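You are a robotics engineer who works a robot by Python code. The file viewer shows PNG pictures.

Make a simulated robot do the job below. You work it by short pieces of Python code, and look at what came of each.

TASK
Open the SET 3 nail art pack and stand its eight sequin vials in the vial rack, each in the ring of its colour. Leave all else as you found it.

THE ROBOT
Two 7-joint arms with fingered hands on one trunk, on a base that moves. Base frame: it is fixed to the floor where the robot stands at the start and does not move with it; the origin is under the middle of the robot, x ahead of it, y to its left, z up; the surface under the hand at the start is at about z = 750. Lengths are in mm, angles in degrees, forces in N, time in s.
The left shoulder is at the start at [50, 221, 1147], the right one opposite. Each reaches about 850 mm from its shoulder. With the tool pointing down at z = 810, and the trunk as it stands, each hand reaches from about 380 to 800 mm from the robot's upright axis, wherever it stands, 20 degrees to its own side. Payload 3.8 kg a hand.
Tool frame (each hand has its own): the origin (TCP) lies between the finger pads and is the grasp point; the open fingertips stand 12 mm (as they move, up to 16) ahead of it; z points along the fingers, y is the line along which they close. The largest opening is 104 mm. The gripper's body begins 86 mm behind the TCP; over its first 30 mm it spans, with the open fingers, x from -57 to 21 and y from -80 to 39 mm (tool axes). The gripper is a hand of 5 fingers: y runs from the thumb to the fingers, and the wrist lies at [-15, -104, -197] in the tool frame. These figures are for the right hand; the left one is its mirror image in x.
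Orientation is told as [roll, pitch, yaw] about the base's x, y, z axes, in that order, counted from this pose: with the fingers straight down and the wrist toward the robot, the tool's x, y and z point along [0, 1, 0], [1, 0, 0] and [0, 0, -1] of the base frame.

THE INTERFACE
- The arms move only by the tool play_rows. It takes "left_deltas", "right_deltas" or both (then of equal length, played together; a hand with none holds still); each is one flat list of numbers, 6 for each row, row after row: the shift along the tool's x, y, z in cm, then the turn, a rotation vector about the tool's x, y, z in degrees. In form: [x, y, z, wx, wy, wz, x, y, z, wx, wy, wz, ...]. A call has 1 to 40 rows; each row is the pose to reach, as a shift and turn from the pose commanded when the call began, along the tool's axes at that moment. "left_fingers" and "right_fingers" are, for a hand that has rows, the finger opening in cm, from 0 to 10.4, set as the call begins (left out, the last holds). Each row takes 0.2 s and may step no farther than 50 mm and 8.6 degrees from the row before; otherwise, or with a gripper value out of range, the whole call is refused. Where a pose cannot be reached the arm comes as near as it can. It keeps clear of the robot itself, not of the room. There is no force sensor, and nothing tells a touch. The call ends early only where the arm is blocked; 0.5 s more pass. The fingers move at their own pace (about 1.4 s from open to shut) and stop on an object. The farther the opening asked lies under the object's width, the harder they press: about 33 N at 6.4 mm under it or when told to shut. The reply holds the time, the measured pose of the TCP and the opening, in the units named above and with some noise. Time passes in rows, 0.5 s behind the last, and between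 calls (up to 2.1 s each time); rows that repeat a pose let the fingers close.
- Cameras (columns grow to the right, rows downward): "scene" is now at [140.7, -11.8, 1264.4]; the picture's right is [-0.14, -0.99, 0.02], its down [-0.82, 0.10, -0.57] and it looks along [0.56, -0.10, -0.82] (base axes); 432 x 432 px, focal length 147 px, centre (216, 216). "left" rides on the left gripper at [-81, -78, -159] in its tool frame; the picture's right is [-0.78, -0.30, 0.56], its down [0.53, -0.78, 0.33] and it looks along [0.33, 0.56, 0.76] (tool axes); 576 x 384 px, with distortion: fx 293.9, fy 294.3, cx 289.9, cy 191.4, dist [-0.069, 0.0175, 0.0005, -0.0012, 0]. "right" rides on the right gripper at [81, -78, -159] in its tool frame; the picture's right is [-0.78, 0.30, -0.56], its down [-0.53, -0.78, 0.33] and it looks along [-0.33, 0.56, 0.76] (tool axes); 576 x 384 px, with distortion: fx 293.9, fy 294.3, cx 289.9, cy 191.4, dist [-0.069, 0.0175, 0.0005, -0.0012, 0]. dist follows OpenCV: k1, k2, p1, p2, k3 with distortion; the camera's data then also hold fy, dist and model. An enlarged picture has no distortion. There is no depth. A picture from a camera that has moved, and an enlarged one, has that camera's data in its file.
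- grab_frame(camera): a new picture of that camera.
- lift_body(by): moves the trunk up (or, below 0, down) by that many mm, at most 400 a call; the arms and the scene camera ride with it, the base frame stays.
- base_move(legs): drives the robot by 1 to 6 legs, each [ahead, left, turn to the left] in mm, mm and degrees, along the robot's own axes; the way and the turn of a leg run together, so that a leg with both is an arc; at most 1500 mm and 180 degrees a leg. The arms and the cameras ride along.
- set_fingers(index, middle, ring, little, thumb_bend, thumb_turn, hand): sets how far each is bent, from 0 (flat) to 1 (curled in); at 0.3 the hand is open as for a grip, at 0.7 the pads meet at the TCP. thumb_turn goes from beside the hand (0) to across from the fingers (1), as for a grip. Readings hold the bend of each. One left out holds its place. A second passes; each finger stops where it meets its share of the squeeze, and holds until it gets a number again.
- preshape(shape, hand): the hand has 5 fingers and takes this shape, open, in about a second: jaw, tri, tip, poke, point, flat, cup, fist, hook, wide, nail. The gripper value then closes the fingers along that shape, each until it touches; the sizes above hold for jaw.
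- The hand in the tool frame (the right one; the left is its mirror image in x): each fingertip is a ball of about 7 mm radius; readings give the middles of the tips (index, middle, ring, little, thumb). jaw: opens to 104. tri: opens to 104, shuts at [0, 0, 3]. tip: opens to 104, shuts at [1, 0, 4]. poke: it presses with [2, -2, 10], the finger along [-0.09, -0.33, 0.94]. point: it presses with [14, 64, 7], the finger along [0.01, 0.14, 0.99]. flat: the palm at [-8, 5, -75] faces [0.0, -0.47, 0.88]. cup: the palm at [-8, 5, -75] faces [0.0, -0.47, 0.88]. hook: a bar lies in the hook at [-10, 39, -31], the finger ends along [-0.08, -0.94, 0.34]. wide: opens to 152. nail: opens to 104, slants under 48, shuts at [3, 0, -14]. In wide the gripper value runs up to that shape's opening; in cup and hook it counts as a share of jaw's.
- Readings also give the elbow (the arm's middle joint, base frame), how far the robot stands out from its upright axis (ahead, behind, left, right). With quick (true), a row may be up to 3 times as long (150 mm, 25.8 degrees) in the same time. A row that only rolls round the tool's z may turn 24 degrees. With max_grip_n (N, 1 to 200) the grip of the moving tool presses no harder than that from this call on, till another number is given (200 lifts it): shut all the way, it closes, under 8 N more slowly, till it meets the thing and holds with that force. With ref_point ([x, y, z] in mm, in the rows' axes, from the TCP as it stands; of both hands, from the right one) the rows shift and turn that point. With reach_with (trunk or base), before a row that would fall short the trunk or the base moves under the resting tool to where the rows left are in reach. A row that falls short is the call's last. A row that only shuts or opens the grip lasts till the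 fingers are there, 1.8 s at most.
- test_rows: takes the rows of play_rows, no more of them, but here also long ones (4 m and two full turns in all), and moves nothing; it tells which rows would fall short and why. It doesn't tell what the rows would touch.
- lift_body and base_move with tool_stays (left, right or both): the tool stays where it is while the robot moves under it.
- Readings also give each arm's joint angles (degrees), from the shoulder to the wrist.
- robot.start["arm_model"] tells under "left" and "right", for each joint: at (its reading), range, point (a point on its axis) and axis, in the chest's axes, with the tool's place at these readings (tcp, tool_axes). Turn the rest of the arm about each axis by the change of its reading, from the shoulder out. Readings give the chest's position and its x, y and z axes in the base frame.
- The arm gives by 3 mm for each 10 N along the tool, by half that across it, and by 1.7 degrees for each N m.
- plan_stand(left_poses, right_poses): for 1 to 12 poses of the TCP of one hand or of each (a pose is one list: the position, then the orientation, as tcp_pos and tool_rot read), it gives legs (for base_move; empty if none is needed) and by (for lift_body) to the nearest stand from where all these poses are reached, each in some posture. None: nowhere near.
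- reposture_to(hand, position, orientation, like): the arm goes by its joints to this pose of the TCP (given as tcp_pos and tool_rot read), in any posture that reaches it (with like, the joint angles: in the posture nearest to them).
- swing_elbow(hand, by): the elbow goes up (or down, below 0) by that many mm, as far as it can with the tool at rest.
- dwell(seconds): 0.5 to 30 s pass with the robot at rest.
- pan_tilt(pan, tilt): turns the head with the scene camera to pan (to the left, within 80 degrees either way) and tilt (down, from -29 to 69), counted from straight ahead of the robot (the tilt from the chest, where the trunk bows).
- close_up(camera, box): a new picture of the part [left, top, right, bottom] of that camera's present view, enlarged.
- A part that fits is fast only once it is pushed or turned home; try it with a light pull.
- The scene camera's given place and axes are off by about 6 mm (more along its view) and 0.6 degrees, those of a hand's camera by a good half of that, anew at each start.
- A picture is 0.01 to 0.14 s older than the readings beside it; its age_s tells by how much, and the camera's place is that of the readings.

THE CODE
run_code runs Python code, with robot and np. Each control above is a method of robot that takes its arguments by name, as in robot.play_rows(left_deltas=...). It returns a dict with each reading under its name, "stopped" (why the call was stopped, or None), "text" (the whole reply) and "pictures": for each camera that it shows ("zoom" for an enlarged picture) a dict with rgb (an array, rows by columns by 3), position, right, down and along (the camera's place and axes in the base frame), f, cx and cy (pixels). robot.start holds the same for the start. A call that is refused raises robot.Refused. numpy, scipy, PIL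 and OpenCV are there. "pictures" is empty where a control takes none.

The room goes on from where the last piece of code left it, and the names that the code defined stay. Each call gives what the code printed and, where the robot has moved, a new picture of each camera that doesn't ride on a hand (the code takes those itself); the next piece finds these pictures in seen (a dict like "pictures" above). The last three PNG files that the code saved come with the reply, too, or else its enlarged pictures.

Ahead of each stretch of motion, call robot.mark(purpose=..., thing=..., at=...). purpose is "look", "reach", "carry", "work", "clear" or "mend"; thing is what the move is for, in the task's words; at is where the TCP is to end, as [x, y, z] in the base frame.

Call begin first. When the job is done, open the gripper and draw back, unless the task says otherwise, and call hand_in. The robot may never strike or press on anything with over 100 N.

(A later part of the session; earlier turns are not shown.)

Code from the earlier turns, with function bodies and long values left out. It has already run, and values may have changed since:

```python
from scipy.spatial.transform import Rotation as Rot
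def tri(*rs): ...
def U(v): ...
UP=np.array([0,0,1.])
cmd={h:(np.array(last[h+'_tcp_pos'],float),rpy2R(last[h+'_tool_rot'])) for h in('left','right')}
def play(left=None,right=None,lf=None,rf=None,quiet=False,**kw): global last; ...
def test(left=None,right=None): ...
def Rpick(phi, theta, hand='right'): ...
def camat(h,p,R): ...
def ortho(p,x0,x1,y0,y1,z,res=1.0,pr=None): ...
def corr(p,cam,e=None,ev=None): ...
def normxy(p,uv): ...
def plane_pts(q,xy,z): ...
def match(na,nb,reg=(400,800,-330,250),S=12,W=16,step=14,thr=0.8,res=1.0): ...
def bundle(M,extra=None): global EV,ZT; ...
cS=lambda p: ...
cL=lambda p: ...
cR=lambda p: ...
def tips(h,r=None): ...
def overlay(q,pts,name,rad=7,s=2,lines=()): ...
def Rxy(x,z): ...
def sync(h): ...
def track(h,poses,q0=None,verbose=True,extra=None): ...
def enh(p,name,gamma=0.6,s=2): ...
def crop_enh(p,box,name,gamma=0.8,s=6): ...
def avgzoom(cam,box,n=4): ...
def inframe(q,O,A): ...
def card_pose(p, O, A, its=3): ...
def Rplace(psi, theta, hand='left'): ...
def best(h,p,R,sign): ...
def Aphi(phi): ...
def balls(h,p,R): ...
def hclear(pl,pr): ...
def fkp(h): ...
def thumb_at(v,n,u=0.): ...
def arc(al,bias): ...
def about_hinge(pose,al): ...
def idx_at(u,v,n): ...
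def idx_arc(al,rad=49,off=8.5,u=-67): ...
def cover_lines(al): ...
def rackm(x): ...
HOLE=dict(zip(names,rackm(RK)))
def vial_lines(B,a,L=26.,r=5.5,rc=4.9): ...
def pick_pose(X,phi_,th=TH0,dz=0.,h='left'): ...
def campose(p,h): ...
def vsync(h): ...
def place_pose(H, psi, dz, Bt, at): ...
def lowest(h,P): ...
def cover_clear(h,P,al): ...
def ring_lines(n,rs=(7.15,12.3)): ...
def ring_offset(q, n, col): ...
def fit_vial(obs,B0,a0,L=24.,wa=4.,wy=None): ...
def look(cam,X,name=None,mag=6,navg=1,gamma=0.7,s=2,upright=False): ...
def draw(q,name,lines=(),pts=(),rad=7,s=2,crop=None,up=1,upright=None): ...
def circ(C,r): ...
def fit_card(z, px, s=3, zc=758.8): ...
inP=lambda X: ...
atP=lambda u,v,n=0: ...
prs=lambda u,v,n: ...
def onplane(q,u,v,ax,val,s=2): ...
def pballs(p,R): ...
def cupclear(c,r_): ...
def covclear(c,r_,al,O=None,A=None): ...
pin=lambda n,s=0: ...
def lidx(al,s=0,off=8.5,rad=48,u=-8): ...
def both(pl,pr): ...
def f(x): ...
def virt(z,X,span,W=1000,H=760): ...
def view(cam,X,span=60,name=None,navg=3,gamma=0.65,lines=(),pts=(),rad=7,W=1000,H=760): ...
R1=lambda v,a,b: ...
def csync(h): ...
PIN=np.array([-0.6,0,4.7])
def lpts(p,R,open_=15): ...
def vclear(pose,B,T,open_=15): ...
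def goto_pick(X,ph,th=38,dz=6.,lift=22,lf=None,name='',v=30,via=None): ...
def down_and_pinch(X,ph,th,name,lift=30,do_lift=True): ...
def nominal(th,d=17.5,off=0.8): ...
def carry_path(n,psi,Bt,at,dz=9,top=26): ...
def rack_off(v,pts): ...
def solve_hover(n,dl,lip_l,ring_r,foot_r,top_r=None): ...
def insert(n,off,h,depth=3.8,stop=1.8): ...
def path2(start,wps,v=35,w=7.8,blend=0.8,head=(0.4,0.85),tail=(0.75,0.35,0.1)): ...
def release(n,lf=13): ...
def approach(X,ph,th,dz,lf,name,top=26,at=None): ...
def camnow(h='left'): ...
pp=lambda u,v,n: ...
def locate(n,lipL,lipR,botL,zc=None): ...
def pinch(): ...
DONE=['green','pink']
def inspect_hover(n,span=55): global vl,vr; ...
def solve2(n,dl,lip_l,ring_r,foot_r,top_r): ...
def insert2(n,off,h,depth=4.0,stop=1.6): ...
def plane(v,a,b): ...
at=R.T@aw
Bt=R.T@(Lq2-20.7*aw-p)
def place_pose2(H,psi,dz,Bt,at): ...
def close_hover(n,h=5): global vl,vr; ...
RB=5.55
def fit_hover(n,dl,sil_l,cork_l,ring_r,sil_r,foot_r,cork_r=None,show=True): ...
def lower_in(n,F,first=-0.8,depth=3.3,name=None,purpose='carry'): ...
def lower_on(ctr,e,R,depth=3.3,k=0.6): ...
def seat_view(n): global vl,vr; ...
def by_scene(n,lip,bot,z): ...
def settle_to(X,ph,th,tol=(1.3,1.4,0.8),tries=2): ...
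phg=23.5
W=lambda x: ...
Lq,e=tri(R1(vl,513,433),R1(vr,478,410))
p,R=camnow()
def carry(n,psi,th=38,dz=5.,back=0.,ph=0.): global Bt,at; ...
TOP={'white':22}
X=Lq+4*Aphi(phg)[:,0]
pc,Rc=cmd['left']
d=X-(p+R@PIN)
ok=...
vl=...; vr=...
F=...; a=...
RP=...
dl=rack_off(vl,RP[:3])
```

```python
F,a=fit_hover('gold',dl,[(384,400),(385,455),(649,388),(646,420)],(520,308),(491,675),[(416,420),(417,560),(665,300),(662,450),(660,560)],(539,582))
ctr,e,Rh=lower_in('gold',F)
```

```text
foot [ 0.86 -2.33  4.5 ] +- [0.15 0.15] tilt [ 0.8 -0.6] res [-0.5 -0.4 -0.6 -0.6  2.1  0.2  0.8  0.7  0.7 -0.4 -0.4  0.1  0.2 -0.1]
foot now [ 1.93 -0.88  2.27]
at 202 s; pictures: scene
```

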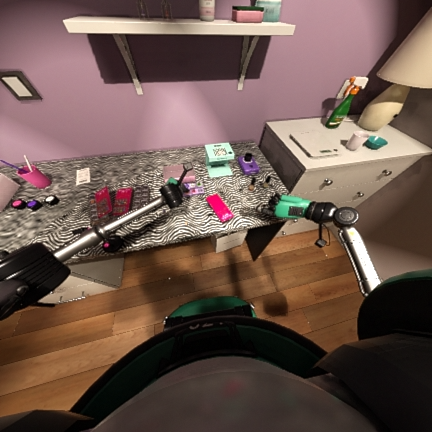

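```python
def nudge(ctr,e,R,z,k=0.7):
    pc,Rc=cmd['left'];t=pc-np.array([k*e[0],k*e[1],e[2]-z])
    play(left=[(pc+(t-pc)*[0.9,0.9,0.6],Rc),(t,Rc)],quiet=True)
    p,R2=camnow();e=p+(R2-R)@Bt-ctr;print('foot now',e.round(2));return e
e=nudge(ctr,e,Rh,0.8)
if np.linalg.norm(e[:2])>=0.8 and e[2]>-0.5: e=nudge(ctr,e,Rh,-0.3,0.6)
if np.linalg.norm(e[:2])<0.8: e=lower_on(ctr,e,Rh,depth=4.0,k=0.5)
seat_view('gold')
```

```text
foot now [-0.66 -2.45  0.52]
foot now [ 0.3   0.23 -0.19]
foot now [-0.27  1.48 -4.45] 2.3 204.3
at 204 s; pictures: scene, l.png, r.png
```

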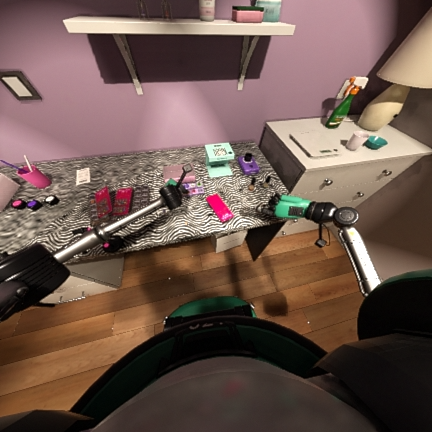

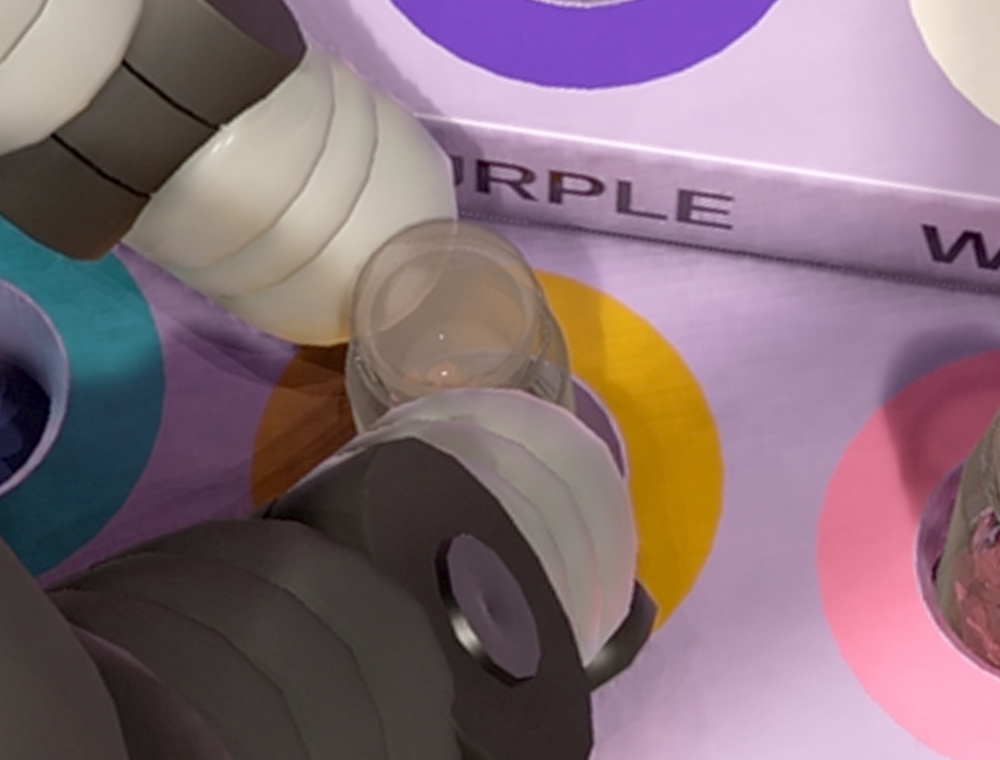

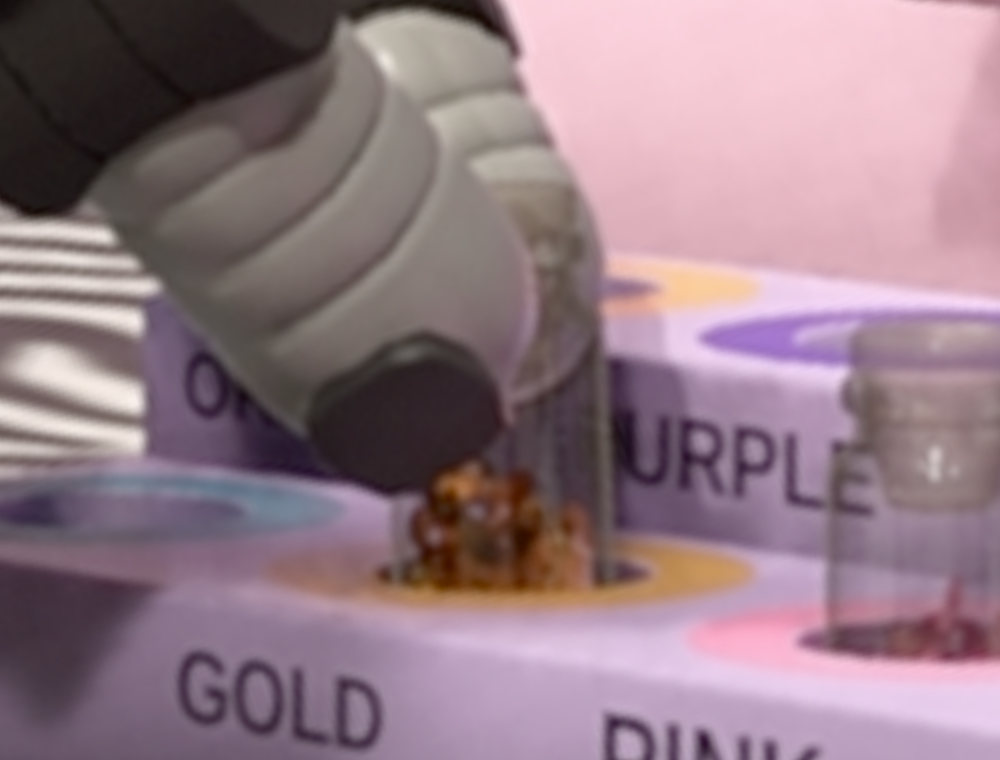

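```python
p,R=cmd['left'];robot.mark(purpose='clear',thing='gold sequin vial',at=[float(x) for x in p+[0,0,22]])
r=play(left=[(p,R)],lf=14.5,quiet=True);print(r['clock'],r['left_fingertips'][0],r['left_fingertips'][4])
vr=view('right',HOLE['gold']+[2,-1,10],50,'r.png',navg=4)
vr2=view('right',HOLE['white']+[2,-1,10],50,'r2.png',navg=6);vl2=view('left',HOLE['white']+[2,-1,10],60,'l.png',navg=3)
```

```text
205.8 [-1.4, 15.5, 5.2] [0.0, -15.8, 3.0]
at 206 s; pictures: scene, r.png, r2.png, l.png
```

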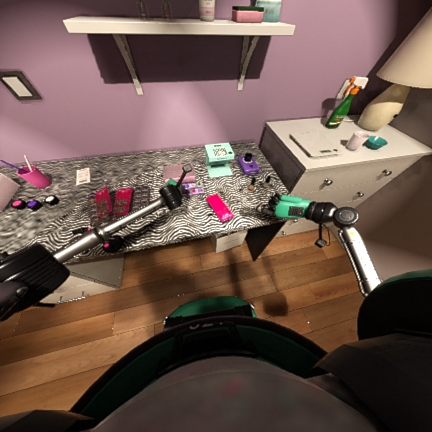

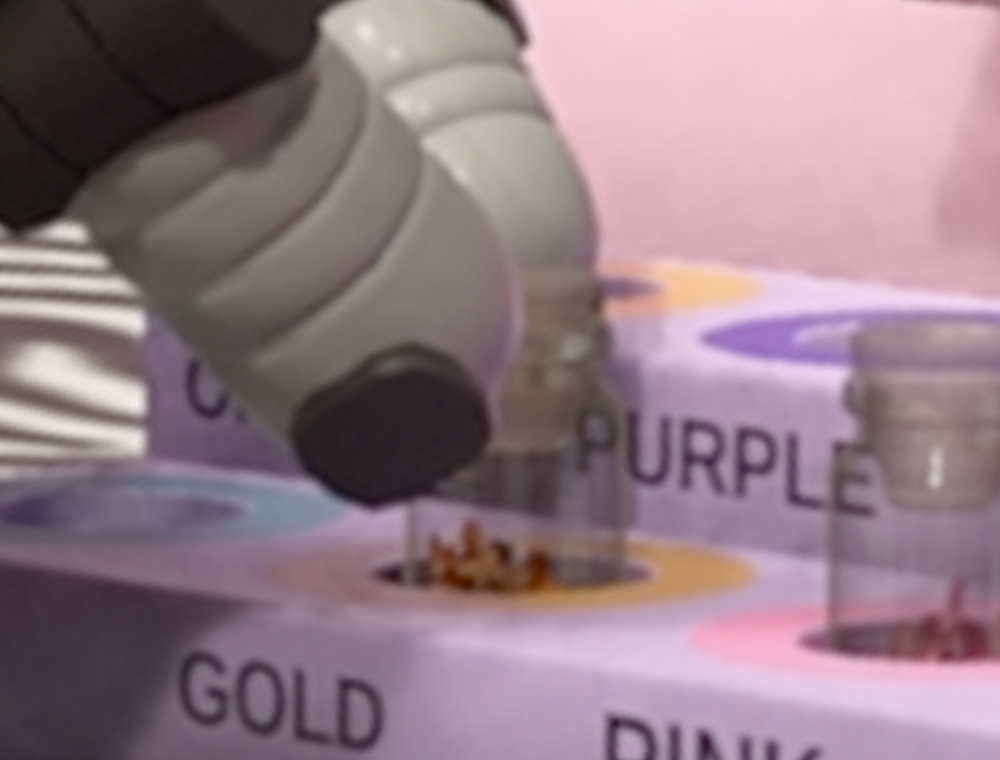

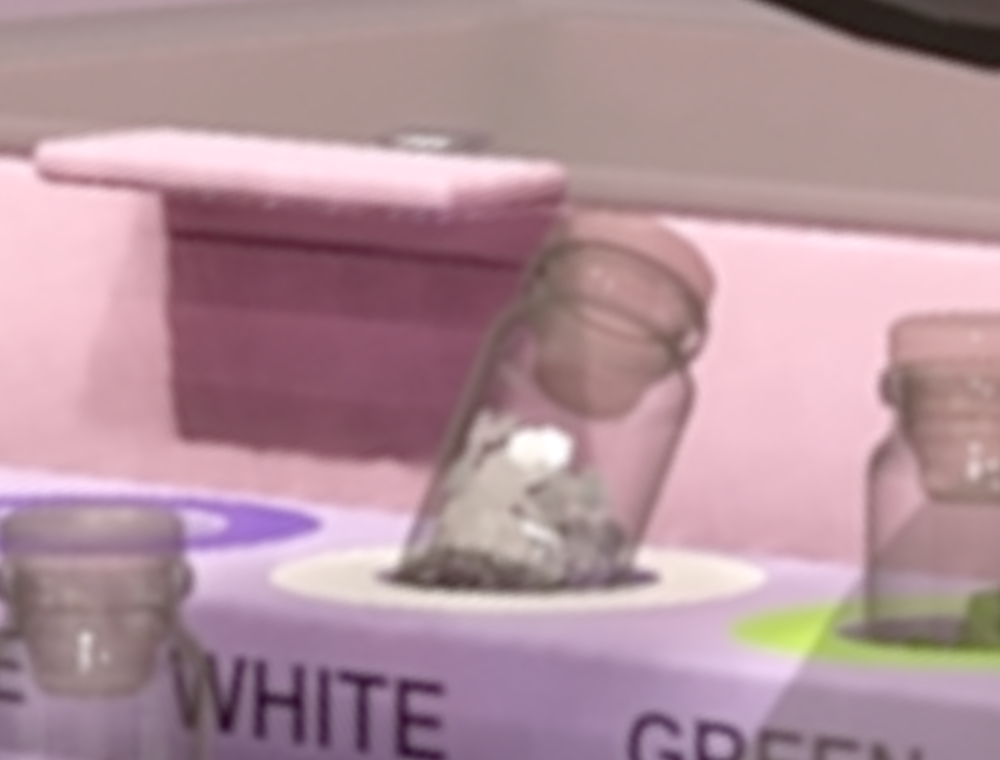

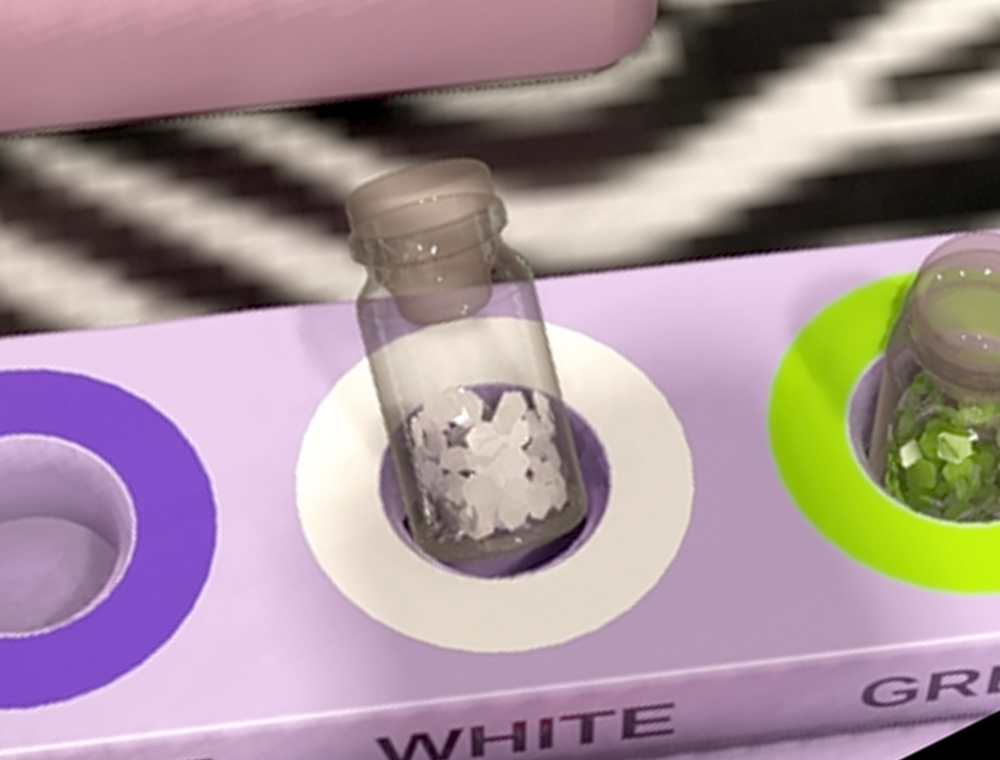

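```python
vl,vr=vl2,vr2
dl=rack_off(vl,[('white',12.3,[(296,485),(693,485),(500,652),(620,355)]),('green',12.3,[(768,425),(985,592)]),('purple',12.3,[(217,525),(40,369)])])
Hw=HOLE['white']+dl
Lp,e=tri(R1(vl,428,230),R1(vr,618,292));Ck,e2=tri(R1(vl,421,192),R1(vr,634,252));print((Lp-Hw).round(1),e,(Ck-Hw).round(1),e2)
nl=plane(vl,(447,300),(497,515));nr=plane(vr,(590,360),(520,560));ax=U(np.cross(nl,nr));ax*=np.sign(ax[2]);print(ax.round(3),np.degrees(np.arccos(ax[2])).round(1),np.degrees(np.arctan2(ax[1],ax[0])).round(1))
Bw=Lp-20.7*ax;print('foot',(Bw-Hw).round(1))
draw(vl,'l.png',vial_lines(Bw,ax,23.5,rc=4.5),s=1);draw(vr,'r.png',vial_lines(Bw,ax,23.5,rc=4.5),s=1)
```

```text
rack off [ 1.36 -0.68] rms 0.07
[11.   3.  12.9] [1.0, 1.0] [12.5  3.3 14.8] [1.0, 1.0]
[0.59  0.179 0.787] 38.1 16.9
foot [-1.3 -0.7 -3.4]
at 206 s; pictures: l.png, r.png
```

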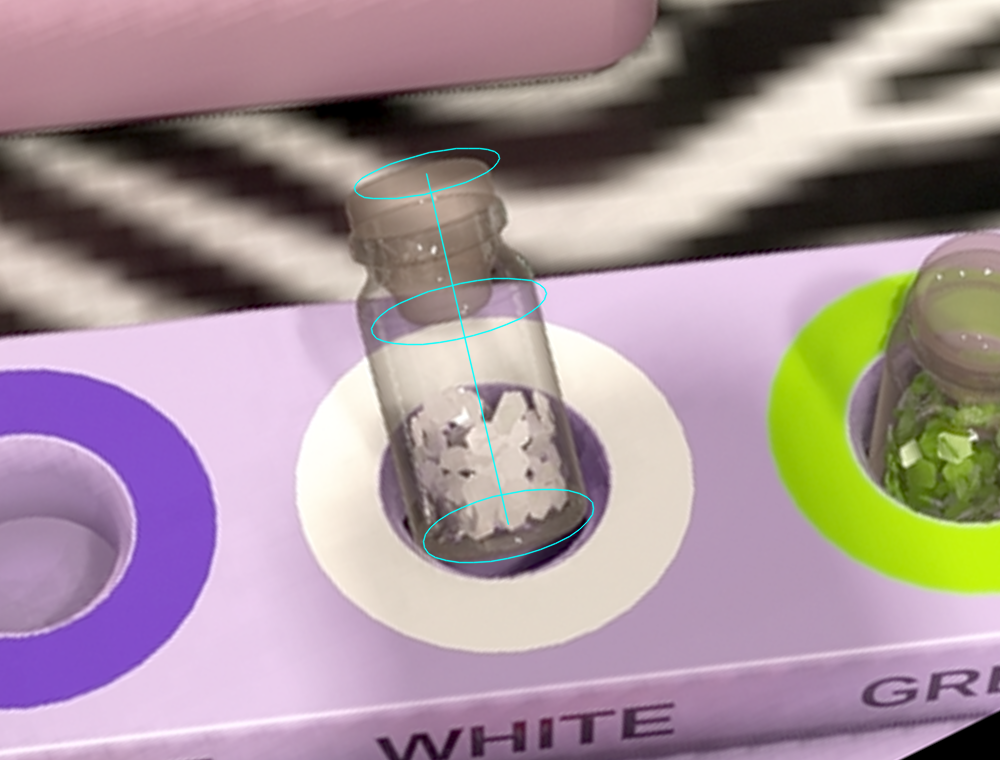

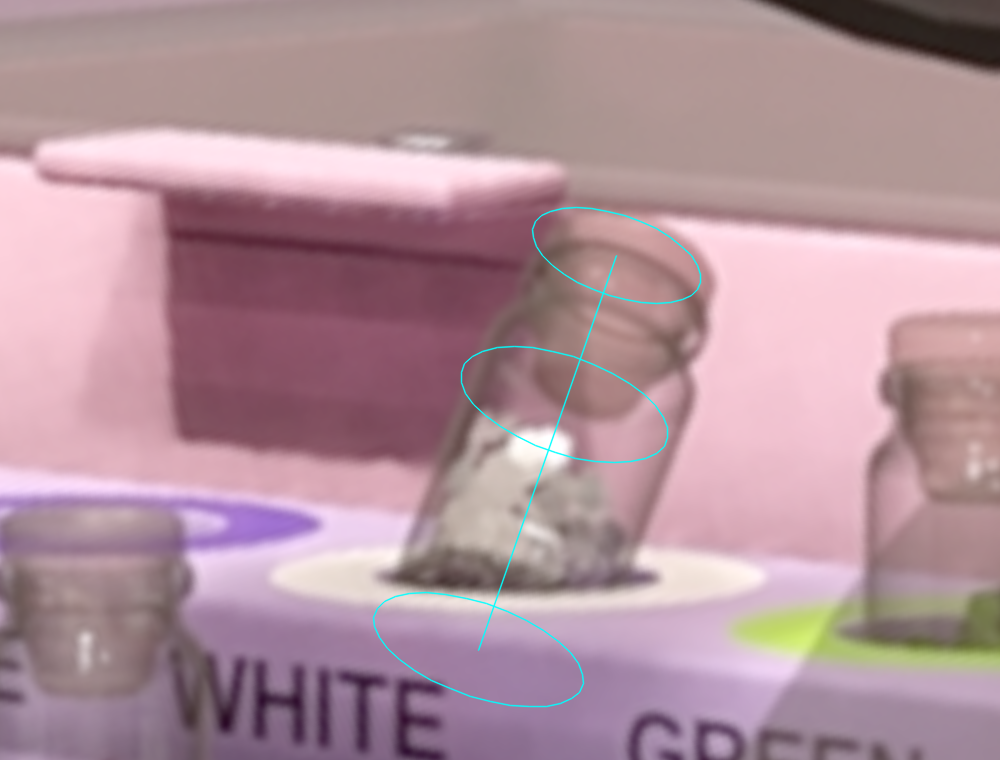

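```python
DONE.append('gold');phw=18.;axw=U(np.array([np.cos(np.radians(phw))*np.sin(np.radians(38)),np.sin(np.radians(phw))*np.sin(np.radians(38)),np.cos(np.radians(38))]))
Lw=Hw+[10.3,3.3,13.2];X=Lw-3.4*axw
p,R=cmd['left'];pm,_=camnow();b=p-pm;Rv=Rpick(phw,86,'left');tg=(X-Rv@PIN,Rv);Rm_=Rot.from_matrix([R,Rv]);Rk_=lambda k:Rm_.mean([1-k,k]).as_matrix()
w=[(p+[0,0,24],R),(X+[-12,10,38]-Rk_(0.5)@PIN,Rk_(0.5)),(X+[0,0,24]-Rk_(0.95)@PIN,Rk_(0.95)),(tg[0]+[0,0,9],Rv)]
P=path2((p,R),w,v=[12,30,30,10],w=8,blend=0.6);print(len(P))
for x in P:
    c,r_,_=lpts(*x,15);print((x[0]+x[1]@PIN-X).round(),vclear(x,Lw-20.5*axw,Lw+2.5*axw,15)[0],[vclear(x,HOLE[k]+dl,HOLE[k]+dl+[0,0,15.5],15)[0] for k in('green','pink','gold')],((c[:,2]-r_).min()-773.4).round(1))
print([vclear(tg,HOLE[k]+dl,HOLE[k]+dl+[0,0,15.5],15) for k in('green','pink','gold')])
track('left',P[3::4]+[tg,pick_pose(Hw+[0,0,14],phw,48)]);test(left=P+[tg])
```

```text
21
[-44.  31.  -2.] 38.3 [59.5, 17.9, 1.2] 0.3
[-44.  31.   8.] 40.2 [59.5, 20.4, 6.9] 10.3
[-43.  30.  17.] 40.7 [59.5, 24.5, 14.4] 19.2
[-39.  28.  20.] 36.0 [57.3, 24.7, 16.6] 22.2
[-35.  25.  23.] 31.2 [54.9, 24.8, 18.3] 24.4
[-31.  22.  26.] 27.3 [51.8, 25.4, 20.4] 26.6
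[-26.  19.  29.] 24.8 [48.4, 26.7, 22.8] 29.0
[-22.  16.  31.] 23.6 [45.6, 28.5, 25.4] 31.4
[-18.  14.  34.] 23.9 [43.6, 30.8, 28.4] 34.0
[-14.  11.  37.] 25.2 [42.3, 33.6, 31.8] 36.5
[-11.   9.  37.] 24.9 [40.0, 34.4, 32.7] 36.6
[-10.   8.  35.] 22.7 [36.5, 33.5, 31.7] 34.8
[-8.  6. 33.] 20.6 [33.0, 33.0, 31.1] 33.1
[-6.  5. 31.] 18.7 [29.6, 32.9, 30.9] 31.5
[-5.  4. 29.] 16.9 [26.2, 33.1, 31.2] 30.0
[-3.  2. 27.] 15.3 [23.0, 33.7, 32.1] 28.6
[-1.  1. 25.] 13.7 [19.8, 34.6, 33.4] 27.3
[-0.  0. 20.] 9.3 [15.0, 33.2, 32.3] 22.9
[-0.  0. 13.] 4.5 [10.5, 29.9, 28.9] 16.1
[-0.  0. 10.] 2.9 [8.6, 28.6, 27.5] 12.7
[0. 0. 9.] 2.6 [8.0, 28.2, 27.2] 11.7
[(3.6, 1), (26.0, 3), (24.5, 3)]
[628.  48. 808.] q [ 55.  30. -67.  92.   9. -60. 112.] e 0.0 0.0 elb [253. 344. 973.] wr [465.  92. 953.] cam [541.  22. 980.] 
[646.  36. 819.] q [ 66.  33. -74.  85.  29. -41.  77.] e 0.0 0.0 elb [ 275.  354. 1013.] wr [507. 124. 971.] cam [538.  23. 981.] 
[660.  27. 823.] q [ 79.  29. -87.  70.  72. -30.  21.] e 0.0 0.0 elb [ 307.  335. 1060.] wr [562. 139. 990.] cam [541.  35. 977.] 
[667.  20. 816.] q [ 79.  17. -78.  49.  96. -46. -37.] e 0.0 0.0 elb [ 324.  277. 1056.] wr [ 615.  131. 1003.] cam [550.  54. 968.] 
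[670.  17. 799.] q [ 79.   5. -72.  29.  97. -56. -62.] e 0.0 0.0 elb [ 331.  217. 1060.] wr [638. 117. 996.] cam [558.  63. 952.] 
[670.  17. 789.] q [ 78.   3. -69.  25.  95. -56. -64.] e 0.0 0.0 elb [ 329.  207. 1056.] wr [638. 117. 986.] cam [558.  63. 942.] 
[658.  14. 791.] q [ 70.  24. -82.  77.  31. -33. -13.] e 0.0 0.0 elb [ 297.  316. 1017.] wr [511.  76. 948.] cam [476.  36. 855.] 
every row is in reach
left fingertips at the last pose, as now bent (base frame): [[675.0, 2.0, 787.0], [674.0, 20.0, 841.0], [688.0, 29.0, 849.0], [698.0, 33.0, 857.0], [666.0, 31.0, 788.0]]
at 206 s; pictures: scene
```

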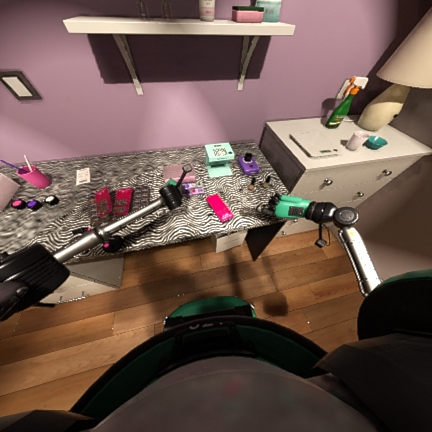

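```python
thw=82;Rv=Rpick(phw,thw,'left');tg=(X-Rv@PIN,Rv);Rm_=Rot.from_matrix([R,Rv])
bk=-U(R[:,2]*[1,1,0])
w=[(p+8*bk+[0,0,10],R),(p+9*bk+[0,0,24],Rk_(0.05)),(X+[-12,10,38]-Rk_(0.5)@PIN,Rk_(0.5)),(X+[0,0,24]-Rk_(0.95)@PIN,Rk_(0.95)),(tg[0]+[0,0,9],Rv)]
P=path2((p,R),w,v=[12,20,30,30,10],w=8,blend=0.5)
robot.mark(purpose='mend',thing='white sequin vial (it leans in its ring)',at=[float(x) for x in tg[0]])
r=play(left=P);p,R=camnow();print((p+R@PIN-X).round(1),r['left_fingertips'][0],r['left_fingertips'][4])
C=Hw+[6,2,12];vl=view('left',C,65,'l.png');vr=view('right',C,60,'r.png',navg=6);vs=view('scene',HOLE['pink'],130,'s.png')
```

```text
t 210.4 stopped None
left [670.6, 16.0, 800.8] [8.1, 0.2, -71.7] gap 14.1 q [81.6, 10.2, -84.2, 39.4, 102.5, -48.8, -56.5] err [ 1.4 -1.2  3.1] 0.4
[ 1.4 -0.7 11.8] [0.1, 14.7, 3.9] [0.0, -15.8, 3.0]
at 210 s; pictures: scene, l.png, r.png, s.png
```

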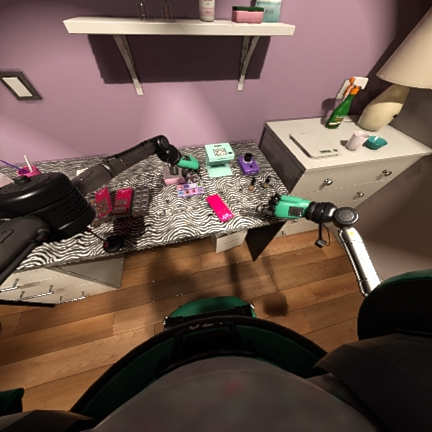

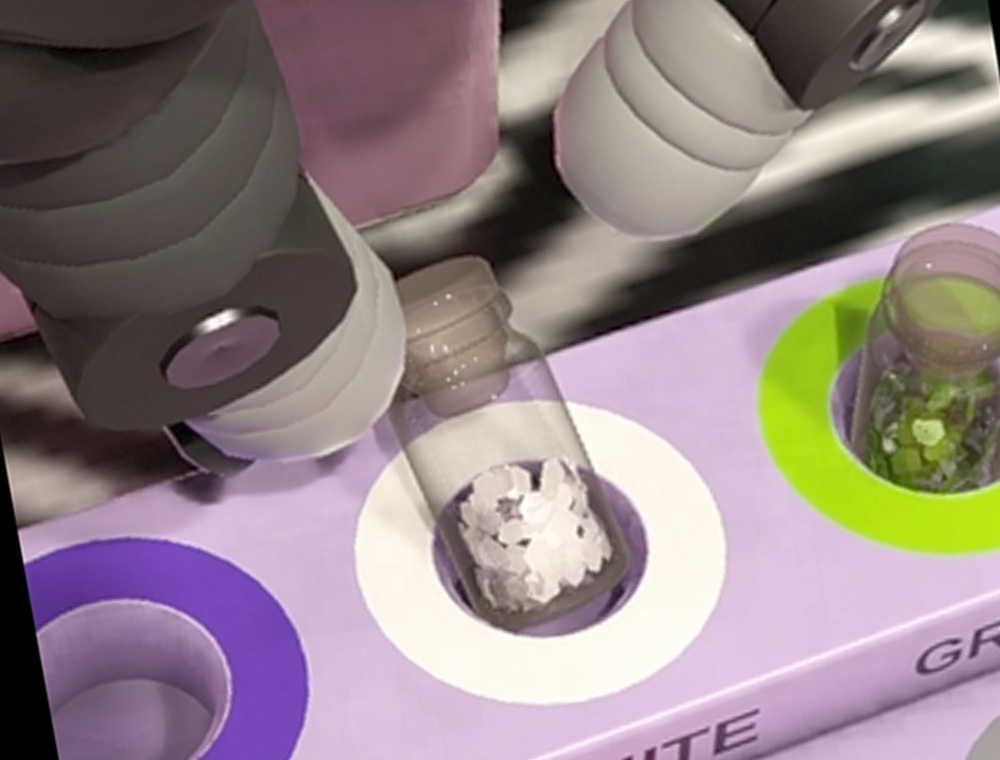

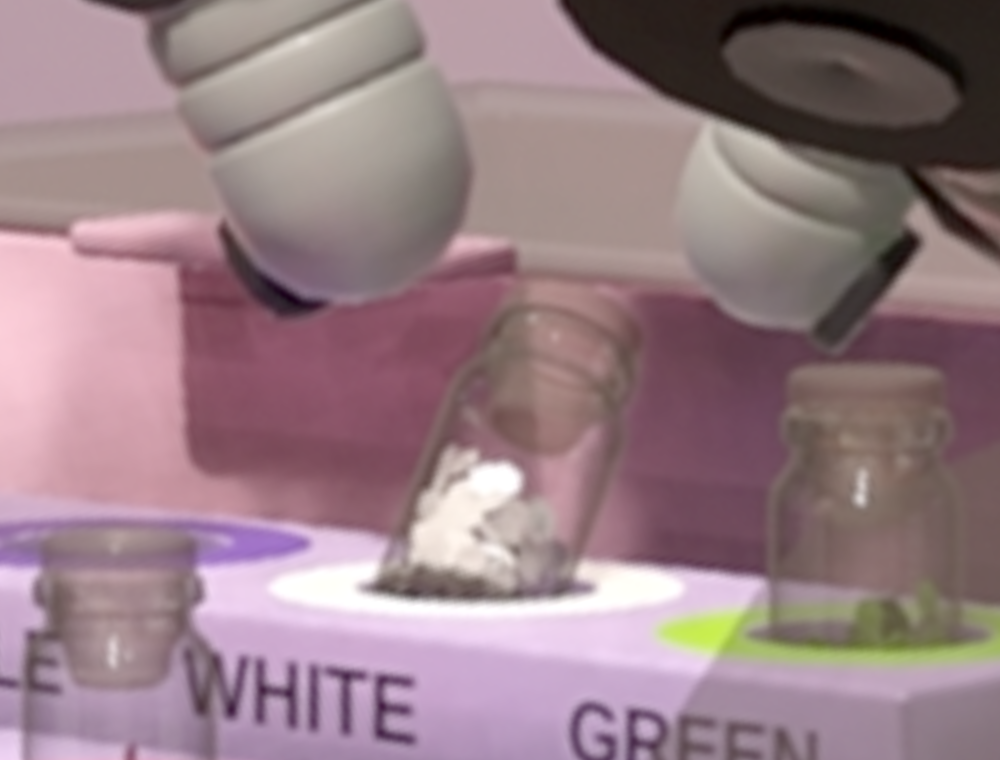

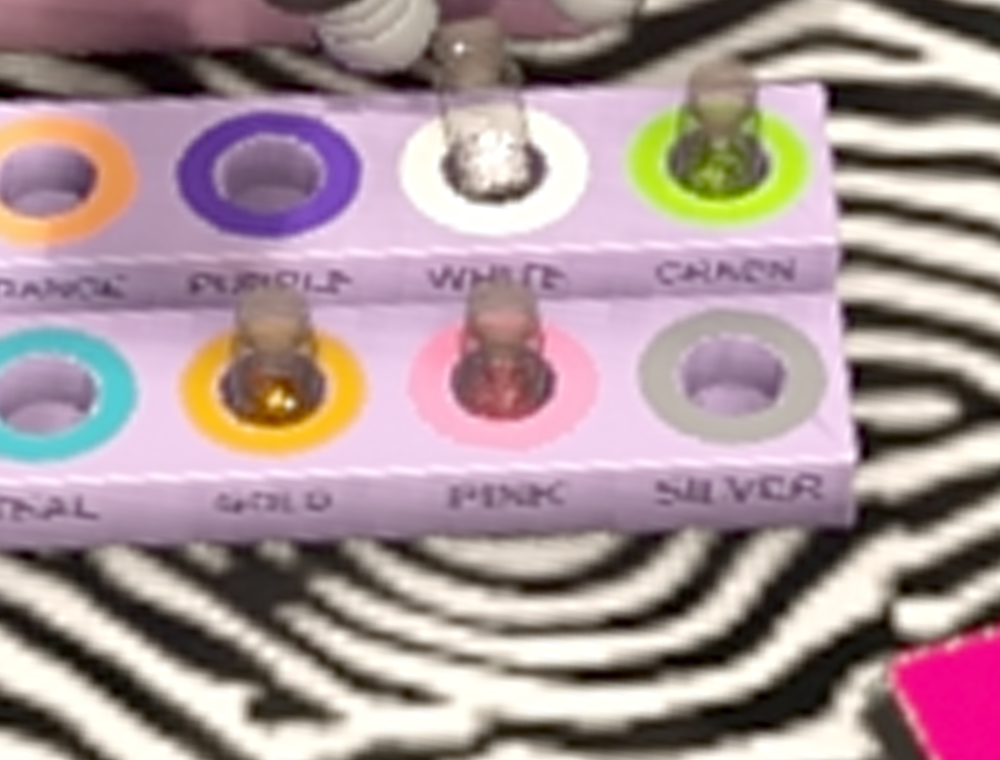

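```python
Tt,e1=tri(R1(vl,296,352),R1(vr,345,180));Ti,e2=tri(R1(vl,652,140),R1(vr,785,220));Lq,e3=tri(R1(vl,452,325),R1(vr,565,350));print(e1,e2,e3)
p,R=camnow();Mq=(Tt+Ti)/2;print('mid vs model',(Mq-(p+R@PIN)).round(1),'lip vs before',(Lq-Lw).round(1))
X=(p+R@PIN)+(Lq-3.5*axw-Mq);print('to go',(X-(p+R@PIN)).round(1),'over the rack',X[2]-773.4)
```

```text
[0.8, 0.8] [0.7, 0.7] [0.9, 0.9]
mid vs model [ 0.5 -0.3 -0.2] lip vs before [ 1.4 -0.1 -0.4]
to go [ -0.5   0.8 -12.1] over the rack 10.198746744254777
at 210 s; pictures: none, as the robot has not moved
```

```python
X=X+[0,0,0.3];pc,Rc=cmd['left'];d=X-(p+R@PIN)+[0,0,1.3]
play(left=[(pc+d*k,Rc) for k in(0.3,0.7,0.93,1.0)],quiet=True)
ok=settle_to(X,phw,thw,tol=(1.2,1.5,1.0));print(ok)
if ok:
    r=play(left=[cmd['left']]*2,lf=0,max_grip_n=5,quiet=True);print('gap',r['left_finger_gap'],r['left_fingertips'][0],r['left_fingertips'][4],r['clock'])
vl=view('left',C,55,'l.png');vr=view('right',C,55,'r.png',navg=5)
```

```text
pinch err [-0.9 -0.7 -0.3]
True
gap 4.6 [-0.8, 10.2, 4.7] [0.7, -11.6, 3.2] 212.9
at 213 s; pictures: scene, l.png, r.png
```

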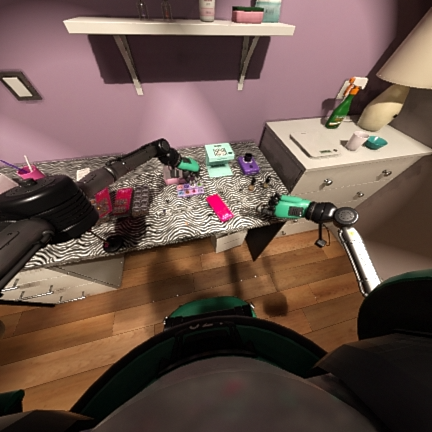

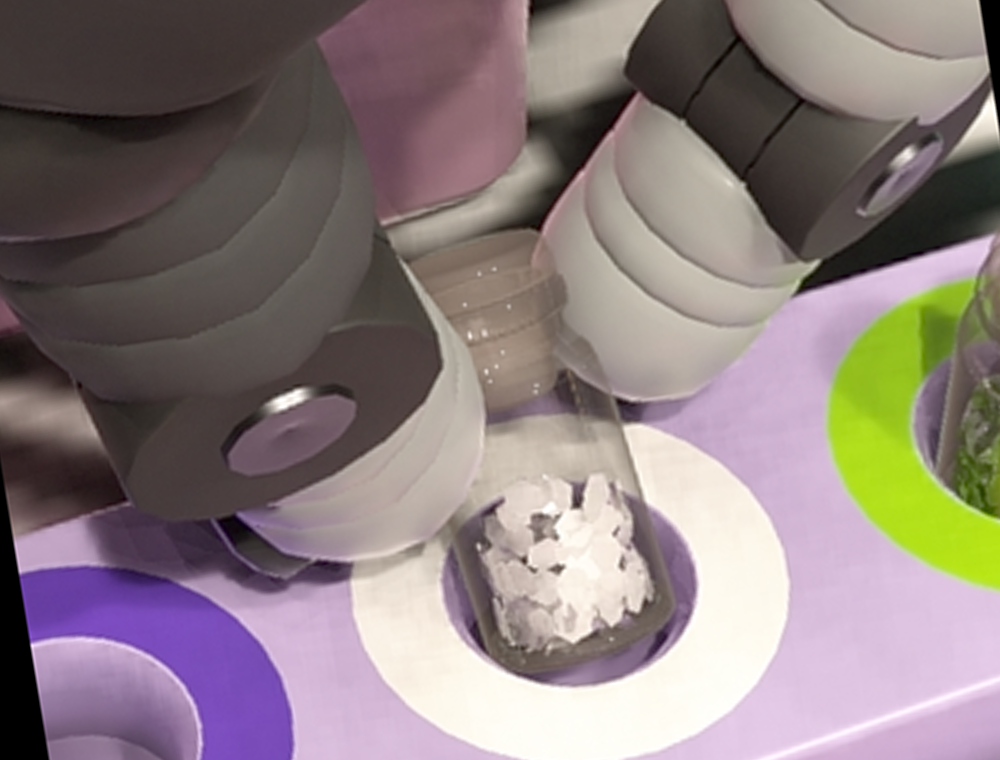

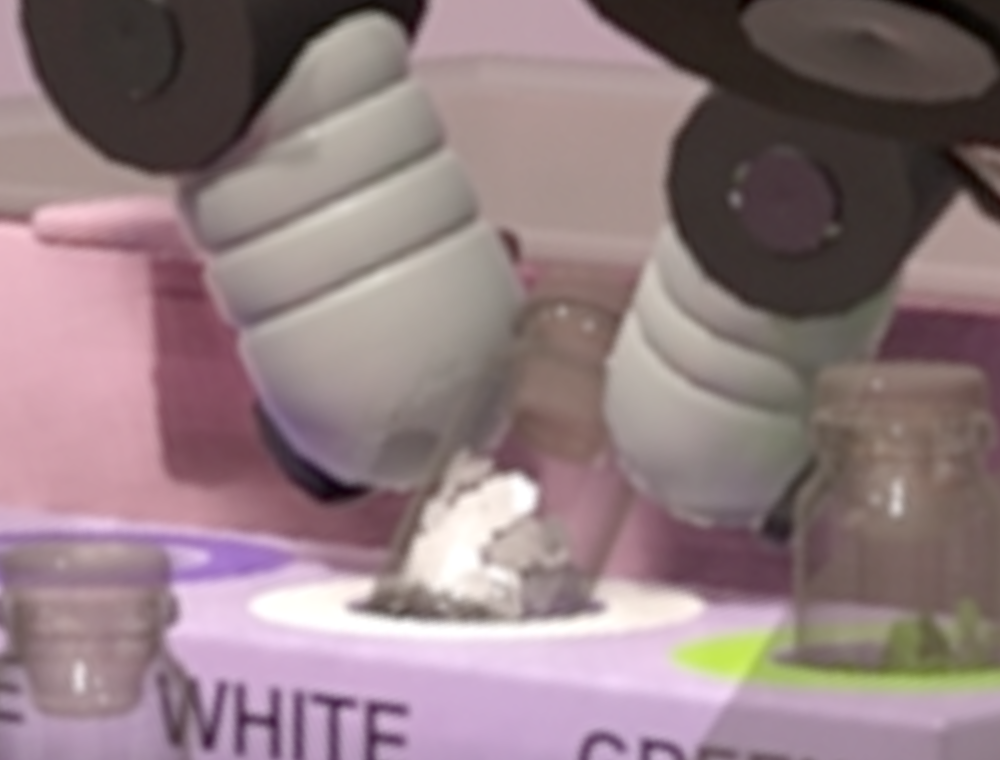

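```python
nl=U(plane(vl,(612,400),(672,595))+plane(vl,(452,535),(490,650)));nr=U(plane(vr,(632,500),(597,585))+plane(vr,(440,465),(390,570)));aw=U(np.cross(nl,nr));aw*=np.sign(aw[2]);print(aw.round(3),np.degrees(np.arccos(aw[2])).round(1))
p,R=csync('left');Fq=Hw+[-1.2,-0.5,-2.8];at=R.T@aw;Bt=R.T@(Fq-p);print(at.round(3),Bt.round(1))
v_=np.cross(aw,UP);RE=Rot.from_rotvec(U(v_)*np.arcsin(np.linalg.norm(v_))).as_matrix()@R
E=(Hw+[0.5,0,6]-RE@Bt,RE)
P=path2((p,R),[(p+[1.2,0.4,11],R),E],v=[5,10],w=8,blend=0.7)
for x in P:
    c,r_,_=lpts(*x,8);print((x[0]+x[1]@Bt-Hw).round(1),[vclear(x,HOLE[k]+dl,HOLE[k]+dl+[0,0,15.5],8)[0] for k in('green','pink','gold')],((c[:,2]-r_).min()-773.4).round(1))
robot.mark(purpose='mend',thing='white sequin vial (stand it upright)',at=[float(x) for x in E[0]])
r=play(left=P)
p,R=camnow();B=p+R@Bt;print((B-Hw).round(1))
vl=view('left',Hw+[0,0,8],46,'l.png',navg=4);vr=view('right',Hw+[0,0,12],46,'r.png',navg=8)
```

```text
[0.626 0.111 0.772] 39.5
[ 0.731  0.086 -0.677] [-12.1  -1.7  17.4]
[-1.  -0.4 -0.9] [5.0, 25.5, 27.5] 5.5
[-0.6 -0.3  3.2] [7.5, 27.0, 29.4] 9.6
[-0.1 -0.1  6.8] [9.7, 28.5, 31.0] 13.5
[-0.1 -0.1  7.1] [9.5, 27.7, 30.1] 14.4
[ 0.  -0.1  6.2] [8.5, 25.9, 28.1] 14.2
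[ 0.1 -0.1  5.7] [7.8, 24.1, 25.9] 14.2
[ 0.3 -0.   5.6] [7.4, 22.5, 23.0] 14.2
[ 0.4 -0.   5.8] [7.2, 21.2, 21.0] 14.3
[ 0.5 -0.   5.9] [7.2, 20.6, 20.1] 14.3
[0.5 0.  6. ] [7.2, 20.4, 19.8] 14.4
t 215.4 stopped None
left [657.8, 15.0, 800.6] [47.3, -5.4, -73.5] gap 3.7 q [71.8, 28.4, -88.9, 81.4, 15.1, -26.6, 5.7] err [0.7 1.7 0.4] 0.5
[1.3 2.1 6.9]
at 215 s; pictures: scene, l.png, r.png
```

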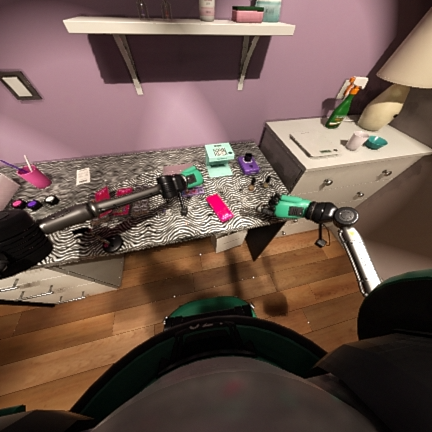

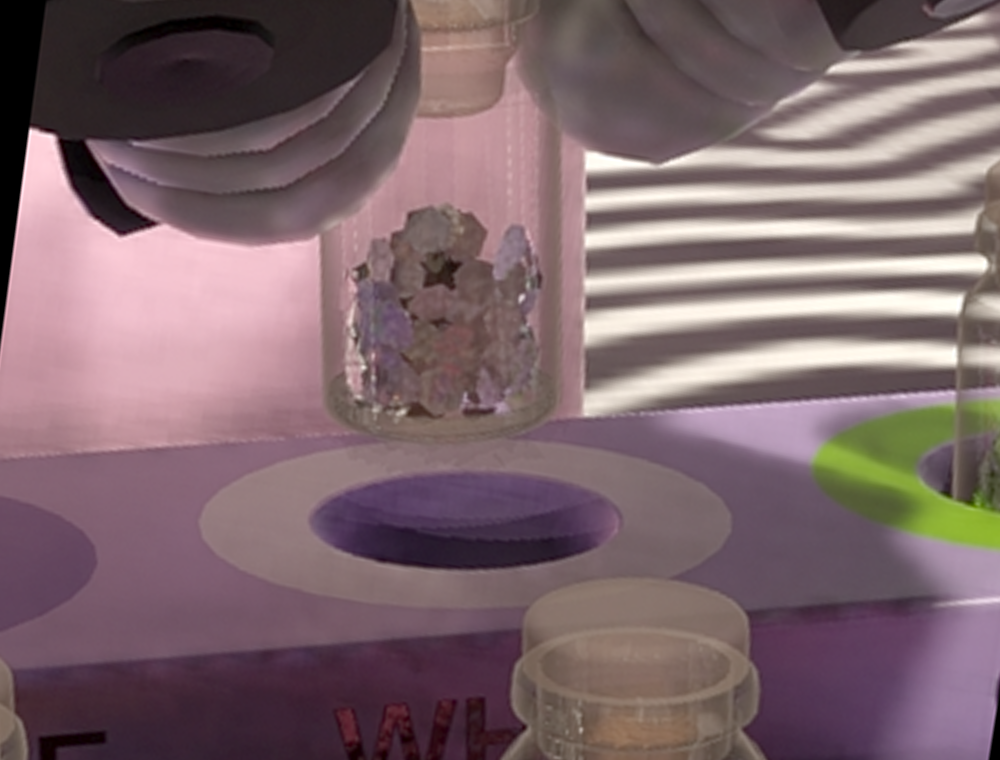

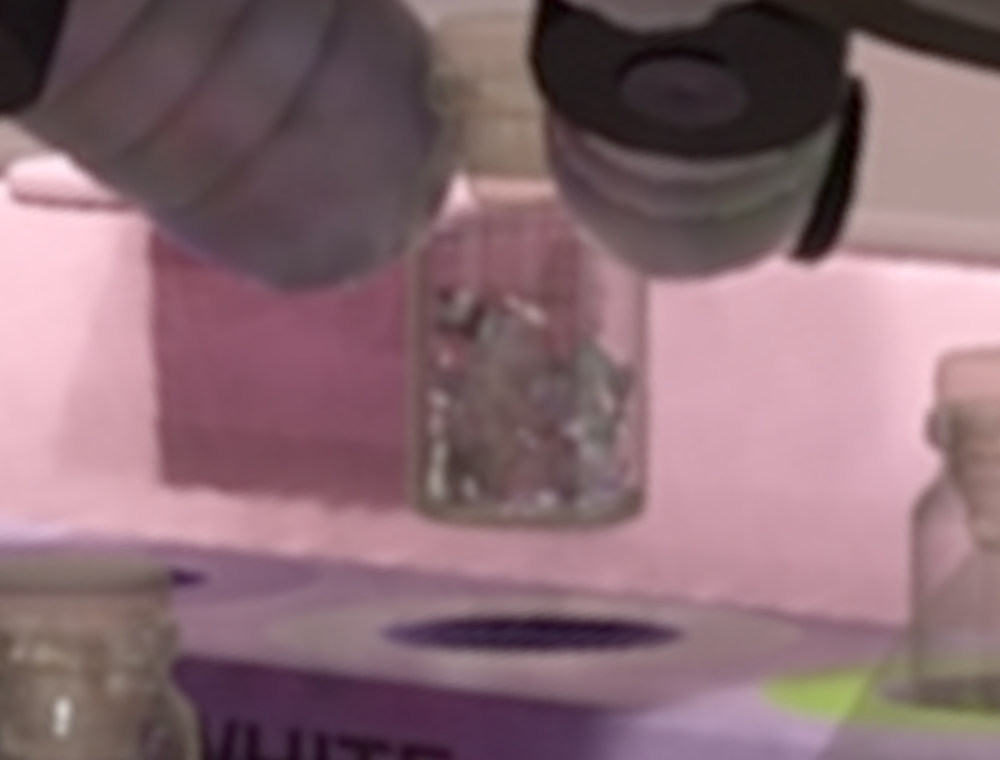

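```python
def two_lat(Hc,fl,hl,fr,hr):
    sl=vl['f']/np.linalg.norm(Hc-vl['position']);sr=vr['f']/np.linalg.norm(Hc-vr['position'])
    x=np.linalg.solve(np.array([vl['right'][:2],vr['right'][:2]]),[(fl[0]-hl[0])/sl,(fr[0]-hr[0])/sr])
    hs=[(((b[1]-a[1])/s)+x@v['down'][:2])/-v['down'][2] for v,s,a,b in((vl,sl,fl,hl),(vr,sr,fr,hr))];print('foot',x.round(2),'height',np.round(hs,1));return np.array([*x,np.mean(hs)])
F=two_lat(Hw,(441,405),(466,520),(528.5,518),(533,633))
ctr,e,Rh=lower_in('white',F,purpose='mend')
if np.linalg.norm(e[:2])>=0.75: e=nudge(ctr,e,Rh,min(e[2]-0.8,0.2),0.6)
vl=view('left',Hw+[0,0,8],46,'l.png',navg=2);vr=view('right',Hw+[0,0,12],46,'r.png',navg=5)
```

```text
foot [0.74 1.06] height [5.4 5.2]
foot now [-1.32 -0.09 -0.58]
foot now [ 0.4   0.02 -1.88]
at 217 s; pictures: scene, l.png, r.png
```

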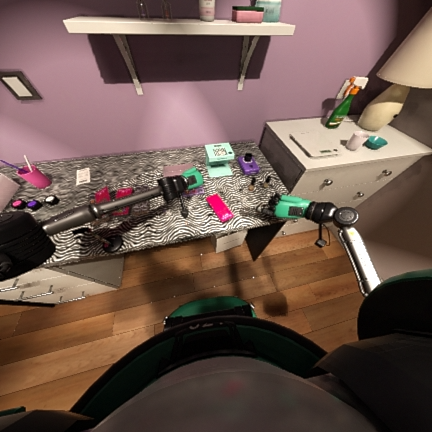

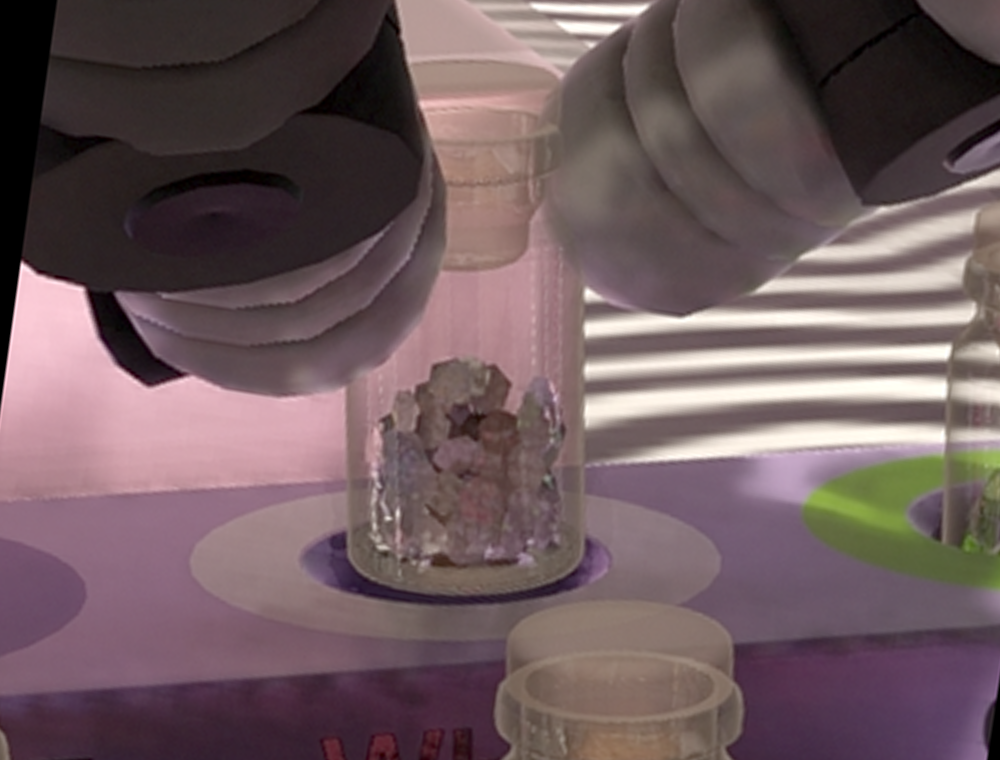

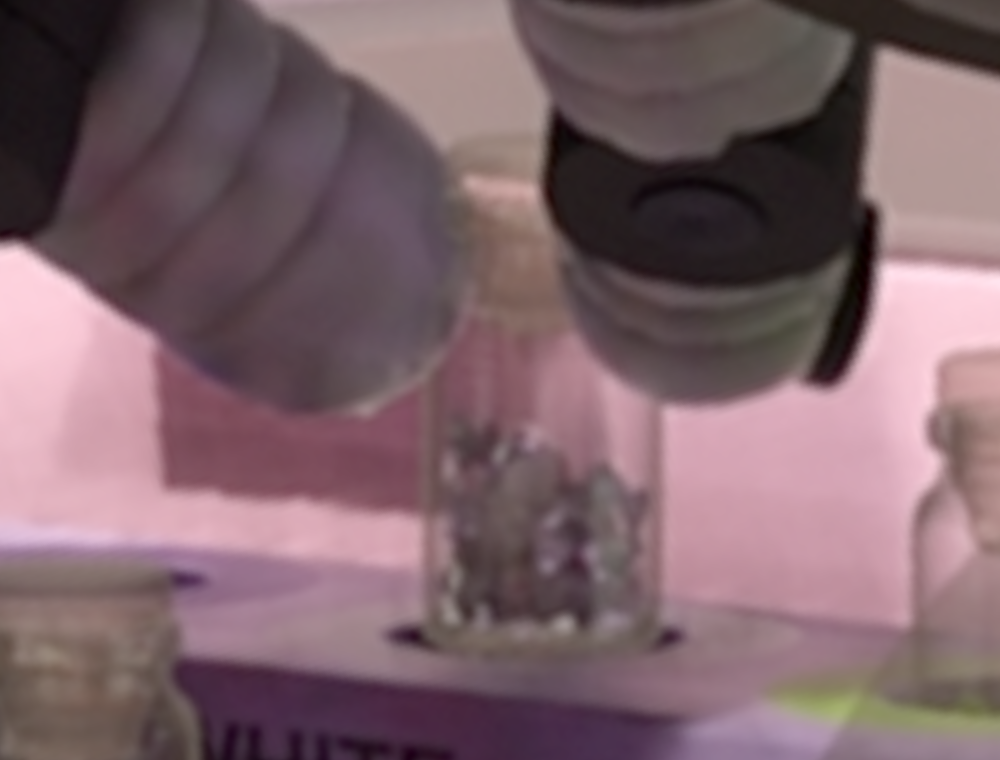

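```python
seat_view('white')
p,R=camnow();print(p,cmd['left'][0],p+(R-Rh)@Bt-ctr)
```

```text
[657.52317064  14.47148605 793.81103665] [657.13916137  12.28619479 795.24467772] [ 0.40251615  0.02156011 -1.88338744]
at 217 s; pictures: l.png, r.png
```

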